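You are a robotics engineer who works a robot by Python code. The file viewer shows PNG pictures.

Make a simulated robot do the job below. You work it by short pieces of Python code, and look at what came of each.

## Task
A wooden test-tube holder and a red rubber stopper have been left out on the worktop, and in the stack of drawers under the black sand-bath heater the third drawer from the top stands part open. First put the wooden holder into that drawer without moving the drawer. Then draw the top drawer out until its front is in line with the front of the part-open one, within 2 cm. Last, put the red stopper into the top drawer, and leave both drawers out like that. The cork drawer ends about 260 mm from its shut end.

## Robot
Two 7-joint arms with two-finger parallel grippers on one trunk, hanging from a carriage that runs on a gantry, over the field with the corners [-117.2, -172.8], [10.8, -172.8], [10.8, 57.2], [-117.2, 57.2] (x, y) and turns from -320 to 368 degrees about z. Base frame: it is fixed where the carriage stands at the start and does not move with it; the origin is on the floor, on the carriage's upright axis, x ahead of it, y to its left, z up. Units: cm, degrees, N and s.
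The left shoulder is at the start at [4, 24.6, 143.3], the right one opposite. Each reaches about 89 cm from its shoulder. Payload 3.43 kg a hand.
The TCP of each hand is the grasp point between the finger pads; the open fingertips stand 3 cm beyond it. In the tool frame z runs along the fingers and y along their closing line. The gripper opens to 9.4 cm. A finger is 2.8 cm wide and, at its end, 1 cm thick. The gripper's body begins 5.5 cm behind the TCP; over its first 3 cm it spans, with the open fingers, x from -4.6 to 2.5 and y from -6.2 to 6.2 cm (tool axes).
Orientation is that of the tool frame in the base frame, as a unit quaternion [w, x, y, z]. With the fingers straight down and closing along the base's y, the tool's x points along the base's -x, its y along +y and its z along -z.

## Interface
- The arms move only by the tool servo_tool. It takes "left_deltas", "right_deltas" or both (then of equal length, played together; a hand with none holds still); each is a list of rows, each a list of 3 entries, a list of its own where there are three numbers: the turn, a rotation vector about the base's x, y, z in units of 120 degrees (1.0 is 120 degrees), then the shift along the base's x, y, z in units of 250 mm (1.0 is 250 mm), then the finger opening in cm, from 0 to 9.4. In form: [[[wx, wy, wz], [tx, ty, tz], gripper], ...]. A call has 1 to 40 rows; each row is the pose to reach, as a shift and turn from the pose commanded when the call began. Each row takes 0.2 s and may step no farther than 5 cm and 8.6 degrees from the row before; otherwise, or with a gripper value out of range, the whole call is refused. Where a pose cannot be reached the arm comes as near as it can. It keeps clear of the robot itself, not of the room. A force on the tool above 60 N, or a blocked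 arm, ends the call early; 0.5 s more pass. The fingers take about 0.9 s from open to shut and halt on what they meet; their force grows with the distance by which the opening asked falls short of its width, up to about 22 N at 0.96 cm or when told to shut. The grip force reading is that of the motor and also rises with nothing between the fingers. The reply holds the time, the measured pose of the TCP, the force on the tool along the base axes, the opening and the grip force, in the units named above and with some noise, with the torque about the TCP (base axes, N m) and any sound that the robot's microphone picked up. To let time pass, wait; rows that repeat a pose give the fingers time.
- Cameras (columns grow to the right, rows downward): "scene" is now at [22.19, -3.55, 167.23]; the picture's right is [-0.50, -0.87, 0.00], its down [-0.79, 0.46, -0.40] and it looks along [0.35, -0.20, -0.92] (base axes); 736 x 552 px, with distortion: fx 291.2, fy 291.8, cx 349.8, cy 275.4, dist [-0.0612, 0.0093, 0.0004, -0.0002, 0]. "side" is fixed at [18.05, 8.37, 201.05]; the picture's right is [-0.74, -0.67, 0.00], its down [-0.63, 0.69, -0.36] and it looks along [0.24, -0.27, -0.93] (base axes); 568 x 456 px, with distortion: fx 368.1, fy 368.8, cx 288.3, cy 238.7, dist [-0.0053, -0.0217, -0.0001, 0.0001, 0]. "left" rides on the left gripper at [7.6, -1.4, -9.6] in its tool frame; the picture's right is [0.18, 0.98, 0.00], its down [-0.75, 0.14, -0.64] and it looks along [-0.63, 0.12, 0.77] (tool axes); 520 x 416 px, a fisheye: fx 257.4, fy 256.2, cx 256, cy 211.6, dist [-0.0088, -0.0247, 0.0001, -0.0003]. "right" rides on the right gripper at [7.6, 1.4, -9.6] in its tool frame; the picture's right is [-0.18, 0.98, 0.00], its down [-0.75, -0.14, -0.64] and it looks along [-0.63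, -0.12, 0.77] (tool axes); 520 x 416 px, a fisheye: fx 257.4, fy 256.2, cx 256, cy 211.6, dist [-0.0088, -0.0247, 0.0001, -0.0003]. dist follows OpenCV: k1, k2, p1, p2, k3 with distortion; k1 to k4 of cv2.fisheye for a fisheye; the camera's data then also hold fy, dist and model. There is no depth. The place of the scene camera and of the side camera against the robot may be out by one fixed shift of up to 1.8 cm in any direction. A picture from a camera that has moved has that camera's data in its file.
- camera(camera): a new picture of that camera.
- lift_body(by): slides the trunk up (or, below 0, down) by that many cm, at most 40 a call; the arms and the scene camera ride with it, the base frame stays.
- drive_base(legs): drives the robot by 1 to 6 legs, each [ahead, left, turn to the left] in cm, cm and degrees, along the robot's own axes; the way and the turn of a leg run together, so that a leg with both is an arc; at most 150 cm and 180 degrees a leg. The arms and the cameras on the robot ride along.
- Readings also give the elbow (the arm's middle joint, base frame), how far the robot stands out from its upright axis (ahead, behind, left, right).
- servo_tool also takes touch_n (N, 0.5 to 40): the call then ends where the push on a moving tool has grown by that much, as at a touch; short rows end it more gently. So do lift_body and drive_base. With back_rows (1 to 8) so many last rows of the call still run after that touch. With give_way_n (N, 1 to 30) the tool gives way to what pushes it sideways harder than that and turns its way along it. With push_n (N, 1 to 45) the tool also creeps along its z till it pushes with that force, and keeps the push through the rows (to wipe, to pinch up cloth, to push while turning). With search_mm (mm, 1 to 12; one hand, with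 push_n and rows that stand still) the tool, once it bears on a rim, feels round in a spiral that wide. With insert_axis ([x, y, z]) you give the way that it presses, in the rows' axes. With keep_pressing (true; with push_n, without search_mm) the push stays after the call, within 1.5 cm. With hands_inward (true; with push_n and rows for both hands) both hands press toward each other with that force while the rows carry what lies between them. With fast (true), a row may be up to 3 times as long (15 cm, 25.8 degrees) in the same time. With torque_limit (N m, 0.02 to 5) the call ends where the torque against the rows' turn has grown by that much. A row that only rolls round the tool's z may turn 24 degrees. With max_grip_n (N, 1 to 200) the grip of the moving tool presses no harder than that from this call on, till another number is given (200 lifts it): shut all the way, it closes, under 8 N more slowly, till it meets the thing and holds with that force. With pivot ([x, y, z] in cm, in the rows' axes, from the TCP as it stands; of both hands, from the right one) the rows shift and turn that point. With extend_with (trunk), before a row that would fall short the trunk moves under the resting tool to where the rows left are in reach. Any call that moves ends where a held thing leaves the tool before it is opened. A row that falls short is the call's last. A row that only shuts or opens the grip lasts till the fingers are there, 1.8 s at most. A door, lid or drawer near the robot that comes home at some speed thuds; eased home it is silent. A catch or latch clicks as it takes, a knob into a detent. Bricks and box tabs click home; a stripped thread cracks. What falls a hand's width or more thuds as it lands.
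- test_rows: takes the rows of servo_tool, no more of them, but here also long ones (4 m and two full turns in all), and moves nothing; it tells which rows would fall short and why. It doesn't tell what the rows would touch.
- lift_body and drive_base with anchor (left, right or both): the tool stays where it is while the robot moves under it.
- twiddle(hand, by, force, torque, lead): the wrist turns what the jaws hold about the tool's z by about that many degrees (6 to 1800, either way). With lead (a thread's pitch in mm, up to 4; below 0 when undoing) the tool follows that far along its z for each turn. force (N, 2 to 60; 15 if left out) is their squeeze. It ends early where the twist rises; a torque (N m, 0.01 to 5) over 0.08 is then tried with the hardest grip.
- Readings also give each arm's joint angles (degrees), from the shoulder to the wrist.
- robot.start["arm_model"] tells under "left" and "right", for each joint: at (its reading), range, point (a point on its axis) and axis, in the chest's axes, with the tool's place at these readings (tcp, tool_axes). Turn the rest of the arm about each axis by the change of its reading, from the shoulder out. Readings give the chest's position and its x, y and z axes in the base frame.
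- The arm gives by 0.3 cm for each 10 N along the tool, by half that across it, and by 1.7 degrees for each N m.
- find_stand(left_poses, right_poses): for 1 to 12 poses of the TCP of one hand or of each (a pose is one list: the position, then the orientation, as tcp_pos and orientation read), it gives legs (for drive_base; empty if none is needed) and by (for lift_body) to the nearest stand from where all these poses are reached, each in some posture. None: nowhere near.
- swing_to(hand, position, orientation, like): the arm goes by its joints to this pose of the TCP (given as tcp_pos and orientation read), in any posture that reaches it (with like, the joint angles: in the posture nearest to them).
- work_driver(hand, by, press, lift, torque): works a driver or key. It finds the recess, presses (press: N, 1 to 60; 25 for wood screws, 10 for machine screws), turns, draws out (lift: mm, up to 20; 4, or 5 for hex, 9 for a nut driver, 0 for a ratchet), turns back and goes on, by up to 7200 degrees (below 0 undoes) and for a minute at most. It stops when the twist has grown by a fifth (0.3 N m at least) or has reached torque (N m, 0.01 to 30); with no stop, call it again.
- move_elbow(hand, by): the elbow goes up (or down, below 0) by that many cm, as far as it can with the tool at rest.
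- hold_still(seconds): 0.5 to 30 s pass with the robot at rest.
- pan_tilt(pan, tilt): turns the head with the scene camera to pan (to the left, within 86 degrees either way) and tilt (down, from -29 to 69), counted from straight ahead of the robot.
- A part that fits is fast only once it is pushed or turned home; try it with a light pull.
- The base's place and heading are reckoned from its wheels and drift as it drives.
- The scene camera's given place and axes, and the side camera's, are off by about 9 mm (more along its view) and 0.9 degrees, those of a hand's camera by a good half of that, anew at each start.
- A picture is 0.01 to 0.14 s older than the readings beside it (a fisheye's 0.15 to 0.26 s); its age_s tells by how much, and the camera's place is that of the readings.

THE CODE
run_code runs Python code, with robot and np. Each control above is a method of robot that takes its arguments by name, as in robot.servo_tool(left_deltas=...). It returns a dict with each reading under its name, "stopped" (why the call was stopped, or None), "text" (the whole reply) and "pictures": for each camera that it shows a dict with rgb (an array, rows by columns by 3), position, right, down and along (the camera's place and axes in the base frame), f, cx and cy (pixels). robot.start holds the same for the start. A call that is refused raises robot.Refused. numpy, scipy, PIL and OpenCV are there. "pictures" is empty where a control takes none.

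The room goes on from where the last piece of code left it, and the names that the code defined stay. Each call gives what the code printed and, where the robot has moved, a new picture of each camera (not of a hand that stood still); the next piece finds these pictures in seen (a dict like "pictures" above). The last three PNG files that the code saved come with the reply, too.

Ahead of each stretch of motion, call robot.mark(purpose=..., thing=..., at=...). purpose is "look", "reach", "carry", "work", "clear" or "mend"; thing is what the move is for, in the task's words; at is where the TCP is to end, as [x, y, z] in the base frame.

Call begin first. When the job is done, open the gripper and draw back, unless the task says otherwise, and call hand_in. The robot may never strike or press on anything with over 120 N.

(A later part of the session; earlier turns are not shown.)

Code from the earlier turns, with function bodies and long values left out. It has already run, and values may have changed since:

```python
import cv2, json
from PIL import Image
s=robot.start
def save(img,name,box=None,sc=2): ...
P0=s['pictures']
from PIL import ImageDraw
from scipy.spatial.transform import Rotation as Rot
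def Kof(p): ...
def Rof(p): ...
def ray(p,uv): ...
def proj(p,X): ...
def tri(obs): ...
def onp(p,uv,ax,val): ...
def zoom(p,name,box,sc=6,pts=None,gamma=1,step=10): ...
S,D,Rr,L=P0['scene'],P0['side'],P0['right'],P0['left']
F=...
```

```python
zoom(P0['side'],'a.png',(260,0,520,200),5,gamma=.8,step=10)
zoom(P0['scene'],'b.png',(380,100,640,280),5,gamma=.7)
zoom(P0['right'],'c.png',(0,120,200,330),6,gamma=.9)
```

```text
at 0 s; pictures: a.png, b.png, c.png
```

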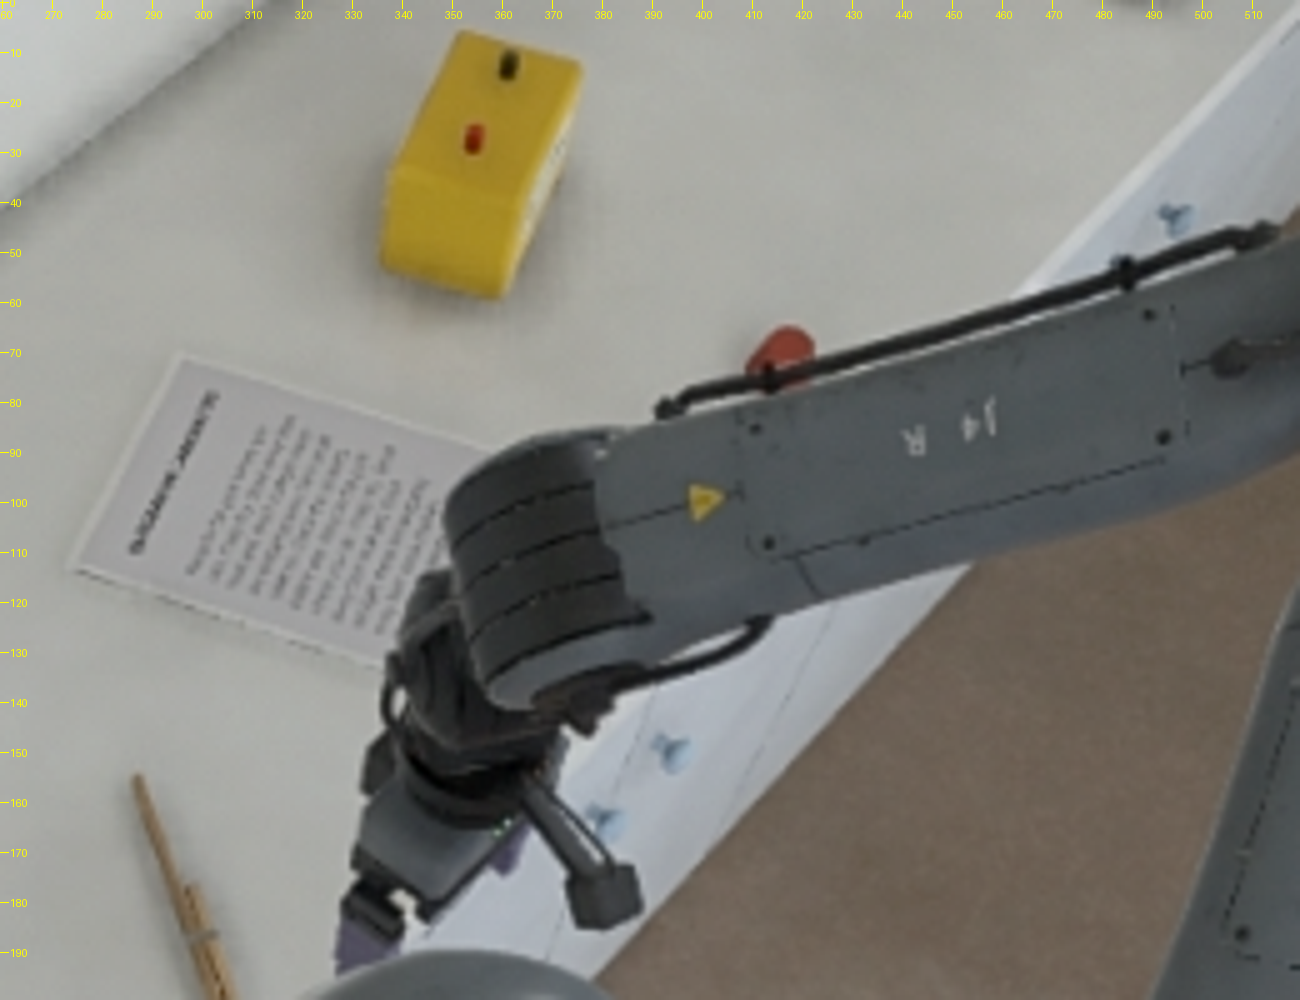

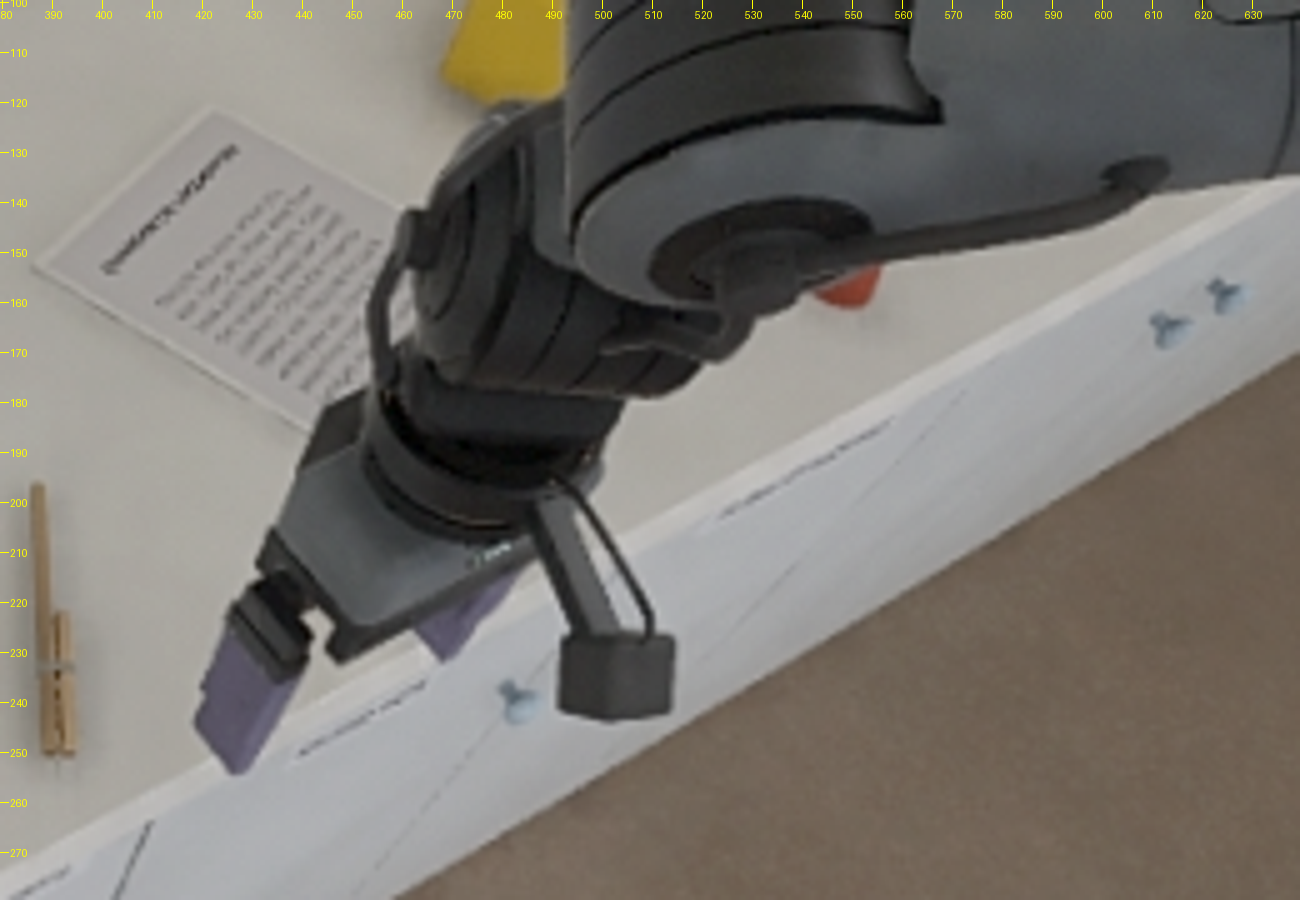

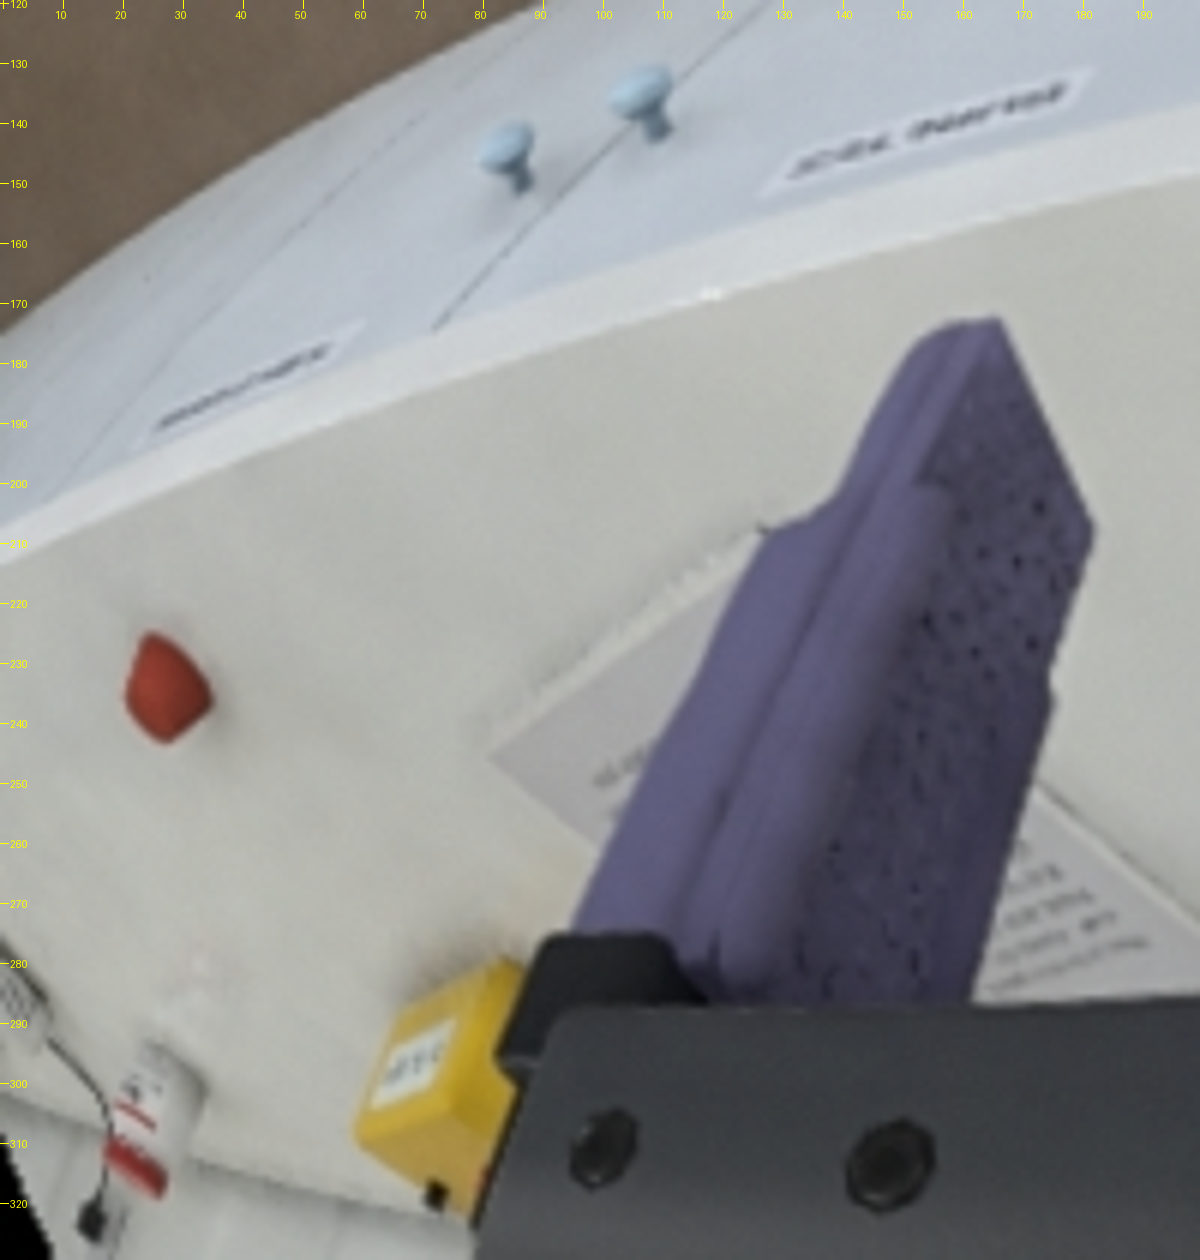

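```python
from scipy.optimize import least_squares
PIC={'scene':('scene',S),'side':('side',D),'right':('right',Rr),'left':('left',L)}
F.update({
'h_tail':dict(scene=(386.9,196.3),side=(286.7,154.5),right=(247.7,244.3),left=(4.3,129)),
'h_band':dict(scene=(390.7,232.7),side=(299.7,186.8),right=(272.3,189.8)),
'h_short':dict(scene=(392.2,221.6),side=(298,176.3),right=(260.2,207)),
'h_head':dict(scene=(391.1,249.6),side=(304.2,201),right=(286.5,160.7)),
'rod':dict(scene=(256,256.3),side=(192.7,239.2),right=(450.2,215),left=(179.8,137.8)),
'b_fl':dict(scene=(240.2,241.8),right=(447.9,233.3),left=(195.2,177)),
'b_fr':dict(scene=(305,212),side=(220.4,189.2),left=(83,163.8)),
'b_nl':dict(scene=(257.9,280),side=(202.2,260),right=(464.3,188.2),left=(202.8,95.2)),
'b_nr':dict(scene=(325.8,246),side=(249.5,214.6),left=(74.6,93.5)),
'heat':dict(scene=(206.3,288),right=(492.8,197.2),left=(289.3,140.5)),
'red':dict(scene=(105,303),left=(411.8,217.8)),
'pap1':dict(scene=(421.7,120.7),side=(295.6,70.3)),
'pap2':dict(scene=(385.7,152.6),side=(272.8,113.2)),
'kA':dict(scene=(483.3,240.7),side=(381,164.3),right=(106.3,134.6)),
'kB':dict(side=(394.3,150.7),right=(84,143.8)),
'kC':dict(scene=(613.7,166.5),side=(495.5,43.5)),
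})
CAMS=['scene','side','right','left']
def corr(p,e):
    q=dict(p);R=Rof(p);q['position']=np.array(p['position'])+R@e[:3]
    R2=R@Rot.from_rotvec(np.radians(e[3:])).as_matrix();q['right'],q['down'],q['along']=R2.T;return q
SIG={'scene':[1.1,1.1,1.3,.55,.55,.55],'side':[1.1,1.1,1.3,.55,.55,.55],'right':[.3,.3,.4,.3,.3,.3],'left':[.3,.3,.4,.3,.3,.3]}
def BA(extra=None,pr=True):
    names=list(F); X0=np.array([tri([(PIC[c][1],uv) for c,uv in F[k].items()])[0] for k in names])
    def f(x):
        E={c:x[6*i:6*i+6] for i,c in enumerate(CAMS)};X=dict(zip(names,x[24:].reshape(-1,3)))
        r=[E[c]/SIG[c] for c in CAMS]
        for pn,(c,p) in PIC.items():
            ks=[k for k in names if pn in F[k]]
            if ks: r.append(((proj(corr(p,E[c]),[X[k] for k in ks])-np.array([F[k][pn] for k in ks]))/.5).ravel())
        if extra: r.append(np.array(extra(X)))
        return np.concatenate(r)
    o=least_squares(f,np.r_[np.zeros(24),X0.ravel()],loss='soft_l1',f_scale=2)
    sd=np.sqrt(np.diag(np.linalg.inv(o.jac.T@o.jac)))
    E={c:o.x[6*i:6*i+6] for i,c in enumerate(CAMS)};X=dict(zip(names,o.x[24:].reshape(-1,3)))
    if pr:
        print('cost',o.cost)
        for c in CAMS: print(c,E[c].round(2))
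        for i,k in enumerate(names): print(k,X[k].round(2),sd[24+3*i:27+3*i].round(2),[round(float(np.linalg.norm(proj(corr(PIC[pn][1],E[PIC[pn][0]]),X[k])[0]-uv)),1) for pn,uv in F[k].items()])
    return E,X
def extra(X):
    r=[(X['c%d'%i][2]-X['c1'][2])/.1 for i in range(2,7)]
    r+=[(X['fr_r'][2]-X['fr_l'][2])/.1]
    r+=[(X[k][2]-X['rod'][2])/.2 for k in ['b_fl','b_fr','b_nl','b_nr']]
    r+=[(X[k][2]-X['knobdoor'][2])/.2 for k in ['kA','kB','kC']]
    r+=list((X['knob1']-X['knob2'])[:2]/.1)
    return r
E,X=BA(extra)
```

```text
cost 72.39482829026578
scene [ 0.11 -0.94 -0.38  0.11  1.58 -0.11]
side [ 0.73 -0.81  0.07 -0.22  0.16  0.1 ]
right [ 0.02  0.02  0.43 -0.22 -0.19  0.01]
left [ 0.16 -0.07 -0.34  0.   -0.16 -0.23]
knob1 [44.41 18.78 81.29] [0.36 0.44 0.7 ] [0.5, 0.4, 0.2]
knob2 [44.39 18.77 61.11] [0.37 0.45 0.93] [0.3, 0.1, 0.7]
knobdoor [44.39 -5.96 73.78] [0.35 0.32 0.75] [0.3, 0.8, 0.3]
knob3 [18.05 18.43 42.47] [0.47 0.6  2.64] [0.2, 0.2]
c1 [45.1  12.8  38.24] [0.45 0.48 1.17] [0.5, 0.3, 0.2]
c2 [36.5  13.01 38.25] [0.43 0.48 1.17] [0.3, 0.1, 0.2]
c3 [28.06 12.96 38.24] [0.44 0.48 1.17] [0.2, 0.2, 0.1]
c4 [44.17 26.19 38.24] [0.46 0.58 1.17] [0.5, 0.3, 0.2]
c5 [35.68 25.97 38.24] [0.44 0.58 1.17] [0.4, 0.3, 0.1]
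c6 [27.59 24.16 38.23] [0.44 0.57 1.17] [0.1, 0.3, 0.2]
fr_r [22.05 -1.77 51.6 ] [0.43 0.4  1.81] [0.7, 0.7]
fr_l [22.21 38.93 51.61] [0.45 0.79 1.81] [0.3, 0.3]
h_tail [ 64.64 -43.46  98.94] [0.44 0.38 0.52] [0.3, 0.2, 0.4, 0.5]
h_band [ 53.49 -37.32  99.09] [0.39 0.32 0.56] [0.2, 0.2, 0.0]
h_short [ 56.3  -39.68  99.27] [0.42 0.34 0.56] [0.1, 0.1, 0.0]
h_head [ 49.14 -34.61  98.71] [0.36 0.3  0.55] [0.2, 0.3, 0.2]
rod [64.75 -2.39 99.79] [0.4  0.29 0.49] [1.1, 1.0, 0.7, 0.4]
b_fl [ 7.108e+01 -1.000e-02  9.944e+01] [0.46 0.3  0.51] [0.4, 0.4, 0.4]
b_fr [ 70.9  -19.68  99.82] [0.46 0.31 0.51] [0.2, 0.1, 0.1]
b_nl [5.845e+01 4.000e-02 9.948e+01] [0.36 0.29 0.5 ] [0.4, 0.9, 1.1, 0.4]
b_nr [ 58.51 -19.65  99.81] [0.37 0.3  0.5 ] [0.7, 1.2, 1.0]
heat [62.87 12.35 99.27] [0.41 0.37 0.55] [0.6, 0.2, 0.2]
red [ 67.2   32.44 106.17] [0.55 0.65 0.69] [0.3, 0.2]
pap1 [ 84.77 -70.58 101.08] [1.19 1.3  1.4 ] [0.5, 0.6]
pap2 [ 77.73 -51.16 101.45] [1.07 0.97 1.4 ] [0.4, 0.4]
kA [ 44.65 -78.36  73.81] [0.42 0.81 0.78] [1.7, 0.8, 0.2]
kB [ 44.69 -87.09  73.8 ] [0.45 0.92 0.77] [0.4, 0.3]
kC [  44.07 -166.28   73.67] [0.95 2.23 0.78] [4.5, 3.4]
at 0 s; pictures: none, as the robot has not moved
```

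```python
np.set_printoptions(suppress=True,linewidth=160)
F.pop('kC')
F['wall_r']=dict(scene=(329.5,410.5),side=(288.3,360.3),right=(366.7,7))
F['wall_l']=dict(scene=(245.8,461),side=(226,431.5),right=(444.5,19.5))
def extra(X):
    r=[(X['c%d'%i][2]-X['c1'][2])/.1 for i in range(2,7)]
    r+=[(X['fr_r'][2]-X['fr_l'][2])/.1,(X['wall_r'][2]-X['wall_l'][2])/.1]
    r+=[(X[k][2]-X['rod'][2])/.2 for k in ['b_fl','b_fr','b_nl','b_nr']]
    r+=[(X[k][2]-X['knobdoor'][2])/.2 for k in ['kA','kB']]
    r+=list((X['knob1']-X['knob2'])[:2]/.1)
    r+=[(X['knob3'][2]-2*X['knob2'][2]+X['knob1'][2])/.3]
    r+=[(X[k][2]-X['rod'][2]+1.0)/.5 for k in ['pap1','pap2']]
    return r
E,X=BA(extra)
Sc,Dc,Rc,Lc=[corr(PIC[c][1],E[c]) for c in CAMS]
print('knob base',tri([(Sc,(231,367.5)),(Dc,(196,343.5)),(Rc,(478,102.5))]))
print('gap',tri([(Sc,(290.6,328.6)),(Dc,(239.8,293))]))
for z in (98,98.5):
    print('edge',onp(Rc,(450,119.6),2,z),onp(Rc,(250,138.5),2,z),onp(Lc,(360,26),2,z),onp(Sc,(250,342.5),2,z))
print('stopper',tri([(Rc,(27,234)),(Dc,(415.5,71.5))]),onp(Rc,(27,234),2,100.2),onp(Sc,(548,155),2,100.2))
print('burette',tri([(Sc,(285,193)),(Dc,(210,183)),(Lc,(28,210))]), tri([(Sc,(244,68)),(Dc,(180.5,117.5))]), 'boss',tri([(Sc,(161,95)),(Dc,(134,153))]))
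```

```text
cost 32.25507578406051
scene [ 1.21 -1.19 -0.04 -0.06  0.78 -0.09]
side [ 0.78 -0.58 -0.39 -0.18  0.08  0.17]
right [ 0.08  0.02  0.46 -0.17 -0.08  0.12]
left [ 0.15 -0.06 -0.31 -0.01 -0.12 -0.17]
knob1 [44.44 19.05 81.28] [0.36 0.44 0.69] [0.1, 0.2, 0.0]
knob2 [44.41 19.06 61.26] [0.37 0.44 0.91] [0.3, 0.2, 0.7]
knobdoor [44.39 -5.78 73.98] [0.35 0.31 0.74] [0.2, 0.6, 0.3]
knob3 [18.07 19.   41.27] [0.46 0.51 1.24] [0.2, 0.2]
c1 [45.18 13.27 38.17] [0.45 0.47 1.15] [0.1, 0.0, 0.1]
c2 [36.57 13.47 38.17] [0.43 0.47 1.15] [0.1, 0.2, 0.1]
c3 [28.12 13.4  38.16] [0.43 0.47 1.15] [0.2, 0.0, 0.1]
c4 [44.25 26.71 38.17] [0.46 0.57 1.15] [0.2, 0.1, 0.1]
c5 [35.74 26.47 38.17] [0.44 0.57 1.15] [0.2, 0.1, 0.1]
c6 [27.63 24.64 38.16] [0.44 0.56 1.15] [0.3, 0.2, 0.2]
fr_r [22.14 -1.45 51.66] [0.42 0.39 1.66] [0.7, 0.7]
fr_l [22.18 39.36 51.66] [0.45 0.76 1.66] [0.4, 0.3]
h_tail [ 64.62 -43.31  98.91] [0.44 0.38 0.52] [0.2, 0.1, 0.4, 0.4]
h_band [ 53.46 -37.18  99.11] [0.39 0.32 0.55] [0.2, 0.1, 0.0]
h_short [ 56.28 -39.53  99.25] [0.42 0.34 0.56] [0.0, 0.1, 0.0]
h_head [ 49.11 -34.47  98.77] [0.36 0.3  0.55] [0.2, 0.2, 0.2]
rod [64.75 -2.31 99.85] [0.4  0.28 0.49] [0.6, 0.8, 0.8, 0.6]
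b_fl [71.02  0.03 99.55] [0.46 0.3  0.51] [0.6, 0.3, 0.5]
b_fr [ 70.87 -19.58  99.87] [0.46 0.31 0.51] [0.1, 0.3, 0.1]
b_nl [58.44  0.1  99.55] [0.36 0.29 0.49] [0.3, 0.5, 1.0, 0.4]
b_nr [ 58.5  -19.59  99.82] [0.37 0.3  0.5 ] [0.7, 1.2, 1.0]
heat [62.81 12.33 99.46] [0.41 0.37 0.55] [0.4, 0.3, 0.1]
red [ 67.38  32.67 106.02] [0.55 0.66 0.7 ] [0.2, 0.2]
pap1 [ 86.51 -72.22  98.73] [0.73 0.81 0.67] [0.2, 0.2]
pap2 [ 79.44 -52.51  98.96] [0.64 0.59 0.68] [0.2, 0.2]
kA [ 44.62 -77.84  73.98] [0.42 0.78 0.77] [0.0, 0.2, 0.1]
kB [ 44.59 -86.7   73.98] [0.44 0.9  0.77] [0.0, 0.0]
wall_r [23.02  1.87 46.57] [0.43 0.39 1.08] [0.6, 0.4, 1.7]
wall_l [22.94 36.51 46.58] [0.44 0.64 1.08] [0.3, 0.4, 0.1]
knob base (array([46.67, 18.98, 81.47]), [0.06, 0.02, 0.06])
gap (array([46.1 , -1.23, 88.71]), [0.08, 0.08])
edge [45.   -6.44 98.  ] [ 45.11 -38.89  98.  ] [44.63 17.65 98.  ] [45.17  8.21 98.  ]
edge [44.79 -6.89 98.5 ] [ 44.9  -38.84  98.5 ] [44.7  17.46 98.5 ] [45.    8.11 98.5 ]
stopper (array([  53.96, -101.7 ,   98.45]), [0.04, 0.04]) [ 52.69 -98.1  100.2 ] [ 52.54 -98.75 100.2 ]
burette (array([ 64.46, -14.15, 118.22]), [0.12, 0.18, 0.07]) (array([ 64.74, -13.45, 144.11]), [0.03, 0.03]) boss (array([ 65.04,  -2.25, 144.14]), [0.03, 0.03])
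at 0 s; pictures: none, as the robot has not moved
```

```python
AM=robot.start['arm_model']
def fk(h,q):
    m=AM[h];R=np.eye(3);t=np.zeros(3);pts=[];axs=[]
    for i in range(7):
        p=np.array(m['point'][i]);a=np.array(m['axis'][i]);a=a/np.linalg.norm(a)
        pts.append(R@p+t);axs.append(R@a)
        Ri=Rot.from_rotvec(a*np.radians(q[i]-m['at'][i])).as_matrix()
        t=t+R@(p-Ri@p);R=R@Ri
    return R@np.array(m['tcp'])+t,R@np.array(m['tool_axes']).T,np.array(pts),np.array(axs)
def ik(h,p,R,q0,w=0.002,mid=0.0):
    lo,hi=np.array(AM[h]['range']).T
    def f(q):
        a,b,_,_=fk(h,q)
        return np.r_[a-p,30*Rot.from_matrix(b@R.T).as_rotvec(),w*(q-q0),mid*((q-(lo+hi)/2)/((hi-lo)/2))**3]
    o=least_squares(f,np.clip(q0,lo+.01,hi-.01),bounds=(lo,hi),xtol=1e-4,ftol=1e-4)
    return o.x,float(np.linalg.norm(o.fun[:6]))
DOWN=np.diag([-1.,1,-1])
def Rz(d): return Rot.from_euler('z',d,degrees=True).as_matrix()
def Ry(d): return Rot.from_euler('y',d,degrees=True).as_matrix()
def Rx(d): return Rot.from_euler('x',d,degrees=True).as_matrix()
def quat(R): x=Rot.from_matrix(R).as_quat(); return [float(x[3]),*map(float,x[:3])]
def mat(q): return Rot.from_quat([*q[1:],q[0]]).as_matrix()
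# gripper body width
tp=np.array(s['right_tcp_pos'])
for uv in [(76,337),(437,315),(92,288),(412,255)]:
    print(onp(Rr,uv,0,tp[0]-2.5)-tp,onp(Rr,uv,0,tp[0]-2.0)-tp)
print('chest',onp(Dc,(312,440),2,135),onp(Sc,(460,483),2,130),tri([(Sc,(460,483)),(Dc,(340,385))]))
rng=np.random.default_rng(0)
def sols(h,p,R,n=14):
    lo,hi=np.array(AM[h]['range']).T;out=[]
    for i in range(n):
        q,e=ik(h,p,R,rng.uniform(lo,hi),w=0,mid=.1)
        if e<.1 and not any(np.abs(q-o).max()<12 for o in out): out.append(q)
    return out
for ch in ([-15,10,103],[-20,10,100]):
    ch=np.array(ch,float);print('chest',ch)
    for q in sols('right',np.array([35.5,8.5,40.3])-ch,DOWN): print(' R',q.round(0),(fk('right',q)[2][3:5]+ch).round(0).tolist())
    for pit in (90,65):
      for x in (43,17):
        for q in sols('left',np.array([x,19,81.3])-ch,Ry(-pit)@DOWN,8): print(' L',pit,x,q.round(0),(fk('left',q)[2][3:5]+ch).round(0).tolist())
```

```text
[-2.5  -5.    7.82] [-2.   -5.61  7.65]
[-2.5   4.56  7.8 ] [-2.    4.86  7.62]
[-2.5  -5.08  5.94] [-2.   -5.69  5.58]
[-2.5   4.57  5.93] [-2.    4.87  5.58]
chest [  8.92  11.58 135.  ] [  8.6  -11.86 130.  ] (array([ 14.67,  -2.19, 151.94]), [6.1, 6.1])
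chest [-15.  10. 103.]
 R [ 35.  -7. -36.  33. -32. -62.  63.] [[10.0, -8.0, 77.0], [32.0, 2.0, 63.0]]
 R [ 53. -23. 106.   9.  49.  21. -89.] [[14.0, -4.0, 83.0], [36.0, 6.0, 67.0]]
 L 90 43 [ 13.  12. -46. 110.  48. -27.  -3.] [[-1.0, 40.0, 71.0], [17.0, 19.0, 78.0]]
 L 90 43 [ 107.   13. -144.  113.   -8.  -91.  150.] [[22.0, 41.0, 110.0], [24.0, 23.0, 88.0]]
 L 90 17 [-29.  16. -60. 142.  56.   2. -30.] [[-26.0, 41.0, 73.0], [-10.0, 19.0, 81.0]]
 L 65 43 [ 47.  33. -73. 115.  37. -76.  39.] [[12.0, 50.0, 83.0], [22.0, 24.0, 85.0]]
chest [-20.  10. 100.]
 R [ 40. -13. -24.  24. -14. -65.  39.] [[7.0, -6.0, 77.0], [30.0, 4.0, 63.0]]
 L 90 43 [ 24.  14. -48. 104.  47. -34.   4.] [[-0.0, 41.0, 70.0], [17.0, 19.0, 77.0]]
 L 90 43 [ 110.    3. -140.  102.  -63.  -78. -157.] [[17.0, 34.0, 109.0], [22.0, 16.0, 88.0]]
 L 90 17 [-21.  10. -56. 143.  55. -10. -33.] [[-26.0, 38.0, 68.0], [-10.0, 18.0, 80.0]]
 L 65 43 [ 125.    4. -143.  107.  -42.  -43. -172.] [[13.0, 35.0, 117.0], [23.0, 18.0, 97.0]]
 L 65 43 [ 39.  23. -53. 108.  28. -73.  30.] [[6.0, 45.0, 76.0], [21.0, 23.0, 84.0]]
at 0 s; pictures: none, as the robot has not moved
```

```python
from scipy.spatial.transform import Slerp
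def step_ik(h,q,p,R,it=8):
    lo,hi=np.array(AM[h]['range']).T;q=q.copy()
    for _ in range(it):
        a,b,pts,axs=fk(h,q)
        e=np.r_[p-a,30*Rot.from_matrix(R@b.T).as_rotvec()]
        if np.linalg.norm(e)<.02: break
        J=np.r_[np.cross(axs,a-pts).T,30*axs.T]
        act=np.ones(7,bool)
        for k in range(3):
            Jm=J*act
            dq=np.degrees(Jm.T@np.linalg.solve(Jm@Jm.T+1.0*np.eye(6),e))
            bad=((q+dq>hi)&(q>hi-.5))|((q+dq<lo)&(q<lo+.5))
            if not (bad&act).any(): break
            act&=~bad
        q=np.clip(q+np.clip(dq,-10,10),lo,hi)
    a,b,pts,axs=fk(h,q)
    return q,float(np.linalg.norm(np.r_[p-a,30*Rot.from_matrix(R@b.T).as_rotvec()]))
def sim(h,q,way,pr=True):
    q=np.array(q,float);out=[]
    for name,p,R,ch in way:
        ch=np.array(ch,float);p=np.array(p,float)-ch
        a,b,_,_=fk(h,q);sl=Slerp([0,1],Rot.from_matrix([b,R]));em=0
        n=int(max(np.linalg.norm(p-a)/2.5,np.degrees(Rot.from_matrix(R@b.T).magnitude())/5))+1
        for t in np.linspace(0,1,n+1)[1:]:
            q,e=step_ik(h,q,a+(p-a)*t,sl(t).as_matrix());em=max(em,e)
        out.append((q,em))
        if pr: print('  ',h[0],name,q.round(0),'err',round(e,1),round(em,1),(fk(h,q)[2][3:5]+ch).round(0).tolist())
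    return out
qR0=s['right_joint angles'];qL0=s['left_joint angles']
c0=[0,0,143.3]
for ch in ([-10,15,105],[-15,20,105],[-15,20,100],[-20,25,100],[-10,25,110]):
    print(ch);ch=np.array(ch,float)
    sim('right',qR0,[('grasp',[55,-38,101.2],Rz(-30)@DOWN,c0),('lift',[48,-35,110],Rz(-20)@DOWN,c0),('over',[34,8.5,65],DOWN,ch),('place',[35.5,8.5,40.3],DOWN,ch)])
    for pit in (90,60):
        sim('left',qL0,[('back',[35,30,122],DOWN,c0),('pre',[33,19,81.3],Ry(-pit)@DOWN,ch),('knob',[43,19,81.3],Ry(-pit)@DOWN,ch),('out',[17,19,81.3],Ry(-pit)@DOWN,ch),('off',[11,19,81.3],Ry(-pit)@DOWN,ch)])
```

```text
[-10, 15, 105]
   r grasp [-66. 147.  16.  88. -28.  20. 172.] err 4.4 4.4 [[32.0, -42.0, 152.0], [50.0, -38.0, 131.0]]
   r lift [-54. 147.  16. 104. -34.  18. 170.] err 0.0 0.0 [[29.0, -42.0, 158.0], [46.0, -34.0, 136.0]]
   r over [-66. 147.  44. 121. -41.   0. 172.] err 12.5 12.5 [[22.0, -26.0, 115.0], [29.0, -5.0, 98.0]]
   r place [-66. 147.  27. 124. -25. -10. 164.] err 30.3 30.3 [[22.0, -27.0, 114.0], [26.0, -10.0, 92.0]]
   l back [ 121.   65. -114.  134.  -84.   12.  158.] err 0.0 0.0 [[19.0, 54.0, 151.0], [34.0, 29.0, 149.0]]
   l pre [  97.    7. -139.  126.   -1. -115.  139.] err 1.0 5.1 [[28.0, 42.0, 107.0], [18.0, 24.0, 87.0]]
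   l knob [ 100.    9. -139.  114.   -1. -101.  140.] err 0.0 0.0 [[28.0, 43.0, 108.0], [25.0, 24.0, 87.0]]
   l out [ 102.    4. -142.  143.    6. -115.  138.] err 11.4 11.4 [[28.0, 40.0, 110.0], [11.0, 27.0, 90.0]]
   l off [ 103.    4. -144.  144.    6. -115.  138.] err 16.0 16.0 [[28.0, 40.0, 110.0], [11.0, 27.0, 90.0]]
   l back [ 121.   65. -114.  134.  -84.   12.  158.] err 0.0 0.0 [[19.0, 54.0, 151.0], [34.0, 29.0, 149.0]]
   l pre [  27.   17.  -49.  131.  -66. -106.  115.] err 0.0 6.7 [[11.0, 47.0, 76.0], [20.0, 26.0, 92.0]]
   l knob [ 47.  21. -56. 114. -71. -90. 130.] err 0.0 0.0 [[19.0, 49.0, 84.0], [29.0, 25.0, 95.0]]
   l out [  71.   22. -116.  144.    1. -115.  114.] err 4.9 4.9 [[24.0, 50.0, 93.0], [9.0, 26.0, 89.0]]
   l off [  76.   15. -126.  144.    5. -115.  120.] err 9.2 9.2 [[26.0, 46.0, 95.0], [7.0, 25.0, 88.0]]
[-15, 20, 105]
   r grasp [-66. 147.  16.  88. -28.  20. 172.] err 4.4 4.4 [[32.0, -42.0, 152.0], [50.0, -38.0, 131.0]]
   r lift [-54. 147.  16. 104. -34.  18. 170.] err 0.0 0.0 [[29.0, -42.0, 158.0], [46.0, -34.0, 136.0]]
   r over [-66. 147.  41. 113. -40.   4. 164.] err 10.7 10.7 [[17.0, -21.0, 115.0], [28.0, -2.0, 97.0]]
   r place [-66. 147.  25. 119. -24.  -8. 160.] err 29.1 29.1 [[17.0, -22.0, 114.0], [24.0, -7.0, 91.0]]
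   l back [ 121.   65. -114.  134.  -84.   12.  158.] err 0.0 0.0 [[19.0, 54.0, 151.0], [34.0, 29.0, 149.0]]
   l pre [  71.   13. -103.  112.  -59. -115.  160.] err 0.0 5.1 [[21.0, 49.0, 93.0], [17.0, 21.0, 88.0]]
   l knob [  89.    5. -118.   97.  -54.  -95.  172.] err 0.0 0.0 [[23.0, 45.0, 103.0], [25.0, 20.0, 89.0]]
   l out [  89.    8. -131.  132.   -4. -115.  137.] err 8.9 8.9 [[23.0, 47.0, 102.0], [8.0, 27.0, 88.0]]
   l off [  86.   12. -129.  138.   -4. -115.  140.] err 14.1 14.1 [[22.0, 50.0, 101.0], [7.0, 29.0, 88.0]]
   l back [ 121.   65. -114.  134.  -84.   12.  158.] err 0.0 0.0 [[19.0, 54.0, 151.0], [34.0, 29.0, 149.0]]
   l pre [ 71.  17. -86. 113. -84. -79. 172.] err 5.0 5.7 [[20.0, 52.0, 94.0], [22.0, 23.0, 96.0]]
   l knob [ 78.  13. -87.  97. -77. -71. 163.] err 0.0 0.0 [[22.0, 49.0, 98.0], [28.0, 21.0, 98.0]]
   l out [  69.   18. -109.  138.    5. -115.  103.] err 2.4 4.7 [[20.0, 52.0, 92.0], [6.0, 27.0, 90.0]]
   l off [  70.   17. -113.  143.    5. -115.  110.] err 6.0 6.0 [[20.0, 52.0, 93.0], [4.0, 29.0, 90.0]]
[-15, 20, 100]
   r grasp [-66. 147.  16.  88. -28.  20. 172.] err 4.4 4.4 [[32.0, -42.0, 152.0], [50.0, -38.0, 131.0]]
   r lift [-54. 147.  16. 104. -34.  18. 170.] err 0.0 0.0 [[29.0, -42.0, 158.0], [46.0, -34.0, 136.0]]
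   r over [-66. 147.  48. 112. -48.   7. 165.] err 8.2 8.2 [[17.0, -21.0, 110.0], [29.0, 0.0, 95.0]]
   r place [-66. 147.  28. 119. -27.  -6. 161.] err 25.1 25.1 [[17.0, -22.0, 109.0], [24.0, -6.0, 87.0]]
   l back [ 121.   65. -114.  134.  -84.   12.  158.] err 0.0 0.0 [[19.0, 54.0, 151.0], [34.0, 29.0, 149.0]]
   l pre [  69.   15.  -93.  117.  -61. -115.  152.] err 0.0 6.1 [[20.0, 51.0, 88.0], [17.0, 22.0, 88.0]]
   l knob [  88.    9. -107.  101.  -65.  -96.  172.] err 0.0 0.0 [[23.0, 47.0, 98.0], [25.0, 20.0, 89.0]]
   l out [ 102.    4. -131.  138.    4. -115.  120.] err 9.7 9.7 [[23.0, 45.0, 105.0], [8.0, 27.0, 88.0]]
   l off [ 103.    4. -132.  144.    5. -115.  123.] err 12.5 12.5 [[23.0, 45.0, 105.0], [6.0, 29.0, 88.0]]
   l back [ 121.   65. -114.  134.  -84.   12.  158.] err 0.0 0.0 [[19.0, 54.0, 151.0], [34.0, 29.0, 149.0]]
   l pre [ 79.  19. -86. 116. -84. -70. 172.] err 6.6 6.9 [[21.0, 53.0, 94.0], [22.0, 24.0, 96.0]]
   l knob [ 86.  12. -89.  99. -84. -63. 172.] err 0.6 0.6 [[23.0, 48.0, 98.0], [27.0, 20.0, 98.0]]
   l out [  68.   22. -101.  142.    5. -115.   93.] err 4.2 9.9 [[19.0, 54.0, 87.0], [7.0, 29.0, 88.0]]
   l off [  70.   19. -107.  144.    6. -115.  101.] err 7.5 7.5 [[20.0, 53.0, 88.0], [5.0, 29.0, 87.0]]
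[-20, 25, 100]
   r grasp [-66. 147.  16.  88. -28.  20. 172.] err 4.4 4.4 [[32.0, -42.0, 152.0], [50.0, -38.0, 131.0]]
   r lift [-54. 147.  16. 104. -34.  18. 170.] err 0.0 0.0 [[29.0, -42.0, 158.0], [46.0, -34.0, 136.0]]
   r over [-66. 147.  44. 103. -47.  11. 158.] err 7.3 7.3 [[12.0, -16.0, 110.0], [27.0, 2.0, 95.0]]
   r place [-66. 147.  26. 113. -26.  -3. 157.] err 24.6 24.6 [[12.0, -17.0, 109.0], [21.0, -3.0, 87.0]]
   l back [ 121.   65. -114.  134.  -84.   12.  158.] err 0.0 0.0 [[19.0, 54.0, 151.0], [34.0, 29.0, 149.0]]
   l pre [  69.    4.  -88.   99.  -80. -111.  167.] err 0.0 5.6 [[16.0, 49.0, 88.0], [17.0, 21.0, 88.0]]
   l knob [  95.   -3. -118.   85.  -54.  -82.  172.] err 0.0 0.0 [[18.0, 45.0, 102.0], [23.0, 20.0, 89.0]]
   l out [  98.   -3. -127.  126.    2. -115.  115.] err 8.7 8.7 [[18.0, 45.0, 103.0], [5.0, 26.0, 86.0]]
   l off [ 102.   -5. -132.  132.    6. -115.  113.] err 13.4 13.4 [[17.0, 44.0, 105.0], [3.0, 29.0, 86.0]]
   l back [ 121.   65. -114.  134.  -84.   12.  158.] err 0.0 0.0 [[19.0, 54.0, 151.0], [34.0, 29.0, 149.0]]
   l pre [ 83.   7. -87.  99. -84. -67. 172.] err 4.0 5.4 [[18.0, 50.0, 96.0], [20.0, 22.0, 97.0]]
   l knob [ 87.   4. -89.  83. -70. -61. 157.] err 0.0 0.0 [[18.0, 49.0, 98.0], [26.0, 22.0, 98.0]]
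   l out [  66.   12.  -95.  129.    4. -115.   86.] err 3.7 10.6 [[15.0, 54.0, 86.0], [5.0, 27.0, 88.0]]
   l off [  67.   14.  -98.  135.    5. -115.   90.] err 5.9 5.9 [[15.0, 55.0, 86.0], [2.0, 29.0, 88.0]]
[-10, 25, 110]
   r grasp [-66. 147.  16.  88. -28.  20. 172.] err 4.4 4.4 [[32.0, -42.0, 152.0], [50.0, -38.0, 131.0]]
   r lift [-54. 147.  16. 104. -34.  18. 170.] err 0.0 0.0 [[29.0, -42.0, 158.0], [46.0, -34.0, 136.0]]
   r over [-66. 147.  30. 117. -33.  -1. 163.] err 9.5 9.5 [[22.0, -17.0, 119.0], [30.0, 0.0, 98.0]]
   r place [-66. 147.  19. 121. -21. -10. 158.] err 30.3 30.3 [[22.0, -17.0, 119.0], [27.0, -4.0, 94.0]]
   l back [ 121.   65. -114.  134.  -84.   12.  158.] err 0.0 0.0 [[19.0, 54.0, 151.0], [34.0, 29.0, 149.0]]
   l pre [  84.   -6. -133.  107.    0. -115.  133.] err 0.4 6.2 [[27.0, 44.0, 105.0], [18.0, 24.0, 86.0]]
   l knob [  87.   -3. -133.   96.    0. -101.  133.] err 0.0 0.0 [[28.0, 45.0, 106.0], [25.0, 25.0, 87.0]]
   l out [  79.    0. -127.  122.   -3. -115.  138.] err 12.7 12.7 [[27.0, 47.0, 102.0], [12.0, 27.0, 89.0]]
   l off [  74.    6. -125.  127.   -3. -115.  145.] err 20.0 20.0 [[26.0, 51.0, 99.0], [11.0, 29.0, 89.0]]
   l back [ 121.   65. -114.  134.  -84.   12.  158.] err 0.0 0.0 [[19.0, 54.0, 151.0], [34.0, 29.0, 149.0]]
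   l pre [  35.    4.  -64.  110.  -77. -111.  138.] err 0.0 7.3 [[15.0, 49.0, 83.0], [22.0, 24.0, 94.0]]
   l knob [ 62.   5. -80.  94. -79. -87. 159.] err 0.0 0.0 [[24.0, 50.0, 95.0], [30.0, 22.0, 97.0]]
   l out [  59.   13. -106.  129.   -5. -115.  115.] err 7.2 7.2 [[22.0, 55.0, 92.0], [11.0, 28.0, 91.0]]
   l off [  59.   15. -108.  132.   -5. -115.  121.] err 12.0 12.0 [[22.0, 55.0, 92.0], [10.0, 30.0, 91.0]]
at 0 s; pictures: none, as the robot has not moved
```

```python
def rows_to(p0,R0,way,g0=9.4,vs=4.0,va=7.5):
    rows=[];p=np.array(p0,float);R=R0;g=g0
    for p1,R1,g1 in way:
        p1=np.array(p1,float);sl=Slerp([0,1],Rot.from_matrix([R,R1]))
        n=int(max(np.linalg.norm(p1-p)/vs,np.degrees(Rot.from_matrix(R1@R.T).magnitude())/va))+1
        for t in np.linspace(0,1,n+1)[1:]:
            rv=np.degrees(Rot.from_matrix(sl(t).as_matrix()@R0.T).as_rotvec())/120
            rows.append([rv.tolist(),((p+(p1-p)*t-p0)/25).tolist(),float(g+(g1-g)*t)])
        p,R,g=p1,R1,g1
    return rows
pR=np.array(s['right_tcp_pos']);pL=np.array(s['left_tcp_pos'])
r=robot.test_rows(right_deltas=rows_to(pR,DOWN,[([55,-38,101.2],Rz(-30)@DOWN,5)]));print(r['text'])
r=robot.test_rows(right_deltas=rows_to(pR,DOWN,[([55,-38,101.2],Rz(-30)@DOWN,5),([48,-35,110],Rz(-20)@DOWN,5),([49,-11.5,108],DOWN,5),([50.5,-11.5,83.6],DOWN,5)]));print(r['text'])
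def show(h,p,R,ch,n=50):
    ch=np.array(ch,float);o=sols(h,np.array(p,float)-ch,R,n)
    o.sort(key=lambda q:fk(h,q)[2][3][2])
    for q in o: print('   ',q.round(0),(fk(h,q)[2][3:5]+ch).round(0).tolist())
    return o
print('start');o=show('right',pR,DOWN,c0)
print('grasp');o=show('right',[55,-38,101.2],Rz(-30)@DOWN,c0)
print('place');o=show('right',[35.5,8.5,40.3],DOWN,[-15,20,100])
print('place2');o=show('right',[35.5,8.5,40.3],DOWN,[-15,30,90])
```

```text
right hand would fall short: row 6, 7 (row 6: joint 1, 2 at its end (1 is at the shoulder); short by 0.8 cm and 1.0 degrees; another posture of the arm reaches the last pose; with extend_with the robot looks for a place from which the rows are in reach)
right hand would fall short: row 6, 7, 8, 13, 14, 15, 16, 17, 18, 19, 20, 21, 22, 23 (row 6: joint 1, 2 at its end (1 is at the shoulder); short by 0.8 cm and 1.0 degrees; another posture of the arm reaches the last pose; with extend_with the robot looks for a place from which the rows are in reach)
start
    [ 130.   68. -129.  123.  -82.   11.  141.] [[17.0, -55.0, 151.0], [37.0, -36.0, 148.0]]
    [-29. 126.  20. 125. -60.  18. 145.] [[17.0, -51.0, 160.0], [37.0, -36.0, 148.0]]
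    [142. -12. 144. 126.  32.  23. 170.] [[26.0, -19.0, 168.0], [36.0, -36.0, 147.0]]
grasp
    [  24.    8.    8.   80.   16. -105.    4.] [[20.0, -30.0, 114.0], [48.0, -35.0, 118.0]]
    [  80.   45. -103.   69.  -69.    0.  145.] [[30.0, -46.0, 138.0], [55.0, -38.0, 128.0]]
    [  90.  -13.  122.   72.   60.    9. -122.] [[38.0, -20.0, 142.0], [54.0, -39.0, 128.0]]
place
    [ 27.   4. -26.  53. -50. -70.  69.] [[7.0, -6.0, 71.0], [33.0, 2.0, 62.0]]
place2
    [ 14.   1. -11.  84.  27. -98. -16.] [[0.0, 5.0, 58.0], [28.0, 11.0, 58.0]]
    [  70.   32. -100.   76.  -66.  -12.  133.] [[17.0, -10.0, 79.0], [37.0, 7.0, 67.0]]
at 0 s; pictures: scene, side
```

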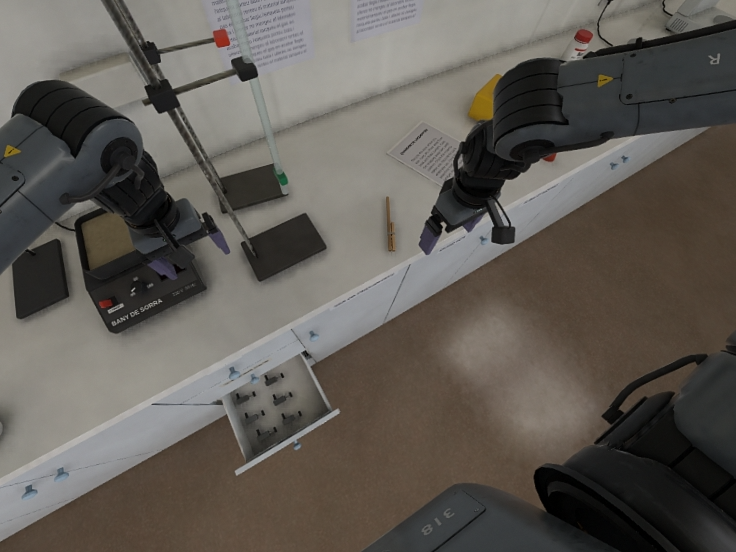

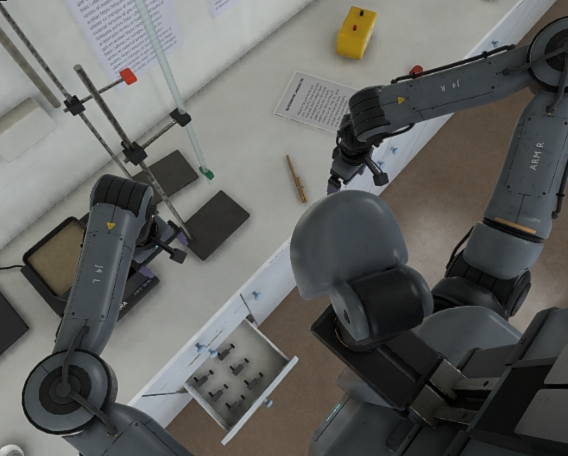

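```python
hd=(X['h_tail']-X['h_head'])[:2];print('holder',np.linalg.norm(hd),np.degrees(np.arctan2(hd[1],hd[0])),np.degrees(np.arctan2(*(X['h_band']-X['h_head'])[1::-1])))
c0=np.array([0,0,143.3])
qpre,e=ik('right',np.array([54,-37.5,110])-c0,Rz(-31)@DOWN,np.array([80,55,-100,80,-69,0,145.]));print(qpre.round(0),e)
def jpath(h,qa,qb,ch):
    for t in np.linspace(0,1,7):
        a,b,pts,_=fk(h,np.array(qa)*(1-t)+np.array(qb)*t);print('    ',(a+ch).round(0),b[:,2].round(2),(pts[3]+ch).round(0))
jpath('right',qR0,qpre,c0)
for ch in ([-8,15,103.3],[-8,25,103.3],[0,20,103.3],[-8,25,98]):
    print(ch)
    sim('right',qpre,[('grasp',[55,-38,101.2],Rz(-31)@DOWN,c0),('lift',[45,-30,110],Rz(-20)@DOWN,c0),('over',[34,8.5,68],DOWN,ch),('mid',[34,8.5,52],DOWN,ch),('place',[35.5,8.5,40.3],DOWN,ch)])
FW=Ry(-90)@DOWN
for ch in ([-8,-5,135],[-8,-15,130],[-8,-5,125],[0,-10,135]):
  for pit in (90,70):
    print(ch,pit);R_=Ry(-pit)@DOWN
    q,e=ik('left',np.array([30,19,81.3])-ch,R_,np.array([0,10,-10,80,10,-10,0.]));print('  ',q.round(0),round(e,2))
    sim('left',q,[('knob',[43,19,81.3],R_,ch),('out',[17,19,81.3],R_,ch),('off',[7,19,81.3],R_,ch)])
```

```text
holder 17.85288101971146 -29.659989016000683 -31.854871000851
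[ 88.  50. -99.  79. -80.   1. 151.] 0.00015407862219572142
     [ 39. -37. 121.] [-0.  0. -1.] [ 17. -50. 162.]
     [ 39. -48. 122.] [ 0.13  0.04 -0.99] [  9. -55. 158.]
     [ 38. -52. 117.] [ 0.17  0.13 -0.98] [  5. -58. 151.]
     [ 39. -50. 111.] [ 0.15  0.24 -0.96] [  7. -59. 143.]
     [ 43. -45. 107.] [ 0.08  0.3  -0.95] [ 13. -57. 138.]
     [ 48. -39. 106.] [ 0.    0.23 -0.97] [ 21. -54. 137.]
     [ 54. -38. 110.] [ 0.  0. -1.] [ 28. -48. 142.]
[-8, 15, 103.3]
   r grasp [  80.   45. -102.   69.  -70.   -0.  146.] err 0.0 0.0 [[30.0, -46.0, 138.0], [55.0, -38.0, 128.0]]
   r lift [ 86.  55. -97. 107. -81.  -5. 161.] err 0.0 0.0 [[26.0, -51.0, 142.0], [46.0, -30.0, 137.0]]
   r over [ 84.  21. -98. 103. -82.  -8. 172.] err 0.0 0.0 [[28.0, -19.0, 99.0], [35.0, 8.0, 95.0]]
   r mid [  70.   16. -107.   85.  -65.  -17.  158.] err 0.0 0.0 [[27.0, -16.0, 91.0], [36.0, 8.0, 78.0]]
   r place [  59.    7. -113.   59.  -52.  -13.  143.] err 0.0 0.0 [[24.0, -11.0, 85.0], [37.0, 7.0, 67.0]]
[-8, 25, 103.3]
   r grasp [  80.   45. -102.   69.  -70.   -0.  146.] err 0.0 0.0 [[30.0, -46.0, 138.0], [55.0, -38.0, 128.0]]
   r lift [ 86.  55. -97. 107. -81.  -5. 161.] err 0.0 0.0 [[26.0, -51.0, 142.0], [46.0, -30.0, 137.0]]
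   r over [ 84.  38. -98. 111. -80.  -9. 163.] err 0.0 0.0 [[25.0, -18.0, 100.0], [35.0, 8.0, 95.0]]
   r mid [  69.   32. -106.   92.  -63.  -19.  149.] err 0.0 0.0 [[24.0, -15.0, 92.0], [36.0, 7.0, 78.0]]
   r place [  59.   22. -111.   68.  -49.  -15.  136.] err 0.0 0.0 [[23.0, -10.0, 86.0], [37.0, 7.0, 67.0]]
[0, 20, 103.3]
   r grasp [  80.   45. -102.   69.  -70.   -0.  146.] err 0.0 0.0 [[30.0, -46.0, 138.0], [55.0, -38.0, 128.0]]
   r lift [ 86.  55. -97. 107. -81.  -5. 161.] err 0.0 0.0 [[26.0, -51.0, 142.0], [46.0, -30.0, 137.0]]
   r over [ 77.  35. -93. 120. -84. -13. 172.] err 2.6 2.6 [[33.0, -22.0, 96.0], [38.0, 6.0, 94.0]]
   r mid [  62.   29. -103.  103.  -69.  -29.  161.] err 0.0 0.0 [[31.0, -18.0, 88.0], [38.0, 7.0, 78.0]]
   r place [  53.   22. -108.   80.  -52.  -28.  144.] err 0.0 0.0 [[30.0, -15.0, 83.0], [38.0, 6.0, 66.0]]
[-8, 25, 98]
   r grasp [  80.   45. -102.   69.  -70.   -0.  146.] err 0.0 0.0 [[30.0, -46.0, 138.0], [55.0, -38.0, 128.0]]
   r lift [ 86.  55. -97. 107. -81.  -5. 161.] err 0.0 0.0 [[26.0, -51.0, 142.0], [46.0, -30.0, 137.0]]
   r over [ 91.  38. -97. 114. -84.  -2. 166.] err 0.0 0.0 [[25.0, -18.0, 98.0], [34.0, 8.0, 95.0]]
   r mid [  75.   34. -106.  100.  -68.  -16.  154.] err 0.0 0.0 [[25.0, -16.0, 90.0], [36.0, 8.0, 79.0]]
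   r place [  65.   26. -111.   79.  -54.  -16.  142.] err 0.0 0.0 [[24.0, -12.0, 84.0], [37.0, 7.0, 67.0]]
[-8, -5, 135] 90
   [-28.   6. -10.  85.  14.  33.   8.] 0.0
   l knob [ -9.   5. -10.  71.  12.  27.   9.] err 0.0 0.0 [[-6.0, 22.0, 101.0], [17.0, 18.0, 85.0]]
   l out [-44.   6. -10.  90.  17.  44.   9.] err 0.0 0.0 [[-25.0, 23.0, 109.0], [-8.0, 18.0, 87.0]]
   l off [-54.   6. -10.  88.  18.  55.  10.] err 0.0 0.0 [[-29.0, 22.0, 113.0], [-17.0, 18.0, 88.0]]
[-8, -5, 135] 70
   [-32.   9. -11. 100.  12.   2.   7.] 0.0
   l knob [-12.   7. -10.  86.   9.  -4.   8.] err 0.0 0.0 [[-8.0, 23.0, 101.0], [18.0, 19.0, 90.0]]
   l out [-50.  10. -11. 105.  16.  15.   7.] err 0.0 0.0 [[-28.0, 25.0, 111.0], [-7.0, 19.0, 92.0]]
   l off [-61.  10. -12. 104.  18.  27.   8.] err 0.0 0.0 [[-32.0, 25.0, 116.0], [-16.0, 19.0, 93.0]]
[-8, -15, 130] 90
   [-33.  14.  -0.  95.   9.  27.  16.] 0.0
   l knob [-13.  14.  -3.  82.   6.  21.  15.] err 0.0 0.0 [[-8.0, 18.0, 97.0], [17.0, 18.0, 84.0]]
   l out [-51.  13.   2. 100.  11.  39.  17.] err 0.0 0.0 [[-28.0, 17.0, 107.0], [-8.0, 18.0, 86.0]]
   l off [-61.  11.   3.  99.  13.  51.  18.] err 0.0 0.0 [[-32.0, 16.0, 111.0], [-17.0, 17.0, 87.0]]
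[-8, -15, 130] 70
   [-37.  17.   2. 108.   3.  -2.  17.] 0.0
   l knob [-16.  17.  -1.  94.  -0.  -9.  17.] err 0.0 0.0 [[-10.0, 20.0, 98.0], [17.0, 19.0, 89.0]]
   l out [-57.  15.   4. 114.   6.  12.  16.] err 0.0 0.0 [[-30.0, 19.0, 110.0], [-8.0, 19.0, 92.0]]
   l off [-66.  -4.  21. 113. -19.  24.   5.] err 0.0 0.0 [[-34.0, 8.0, 113.0], [-16.0, 19.0, 93.0]]
[-8, -5, 125] 90
   [-36.  10. -11. 108.  16.  18.   7.] 0.0
   l knob [-16.   8. -11.  95.  13.  11.   7.] err 0.0 0.0 [[-10.0, 24.0, 92.0], [16.0, 19.0, 83.0]]
   l out [-55.  11. -12. 113.  19.  32.   7.] err 0.0 0.0 [[-30.0, 25.0, 103.0], [-9.0, 19.0, 85.0]]
   l off [-66.  15. -16. 111.  28.  45.  11.] err 0.0 0.0 [[-33.0, 27.0, 109.0], [-18.0, 18.0, 87.0]]
[-8, -5, 125] 70
   [-38.  12. -10. 120.  13. -11.   5.] 0.0
   l knob [-16.  10. -10. 106.  10. -19.   7.] err 0.0 0.0 [[-10.0, 25.0, 92.0], [17.0, 19.0, 88.0]]
   l out [-60.  13. -11. 126.  17.   5.   4.] err 0.0 0.0 [[-31.0, 27.0, 106.0], [-8.0, 19.0, 91.0]]
   l off [-65.  34. -32. 124.  47.  16.  13.] err 0.0 0.0 [[-29.0, 37.0, 110.0], [-17.0, 19.0, 92.0]]
[0, -10, 135] 90
   [-39.   9.  -5.  89.  13.  39.  12.] 0.0
   l knob [-21.   9.  -6.  80.  11.  30.  12.] err 0.0 0.0 [[-5.0, 20.0, 103.0], [17.0, 18.0, 85.0]]
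   l out [-52.   8.  -4.  89.  15.  53.  14.] err 0.0 0.0 [[-21.0, 19.0, 112.0], [-7.0, 18.0, 87.0]]
   l off [-60.   6.  -3.  84.  16.  66.  15.] err 0.0 0.0 [[-24.0, 18.0, 115.0], [-15.0, 17.0, 88.0]]
[0, -10, 135] 70
   [-44.  13.  -5. 104.  10.  10.  12.] 0.0
   l knob [-25.  13.  -6.  95.   7.   0.  12.] err 0.0 0.0 [[-7.0, 22.0, 104.0], [18.0, 19.0, 90.0]]
   l out [-60.  13.  -5. 105.  13.  25.  12.] err 0.0 0.0 [[-23.0, 22.0, 116.0], [-6.0, 18.0, 93.0]]
   l off [-66.  23. -21.  98.  39.  35.  25.] err 0.0 0.0 [[-24.0, 27.0, 119.0], [-15.0, 17.0, 94.0]]
at 0 s; pictures: none, as the robot has not moved
```

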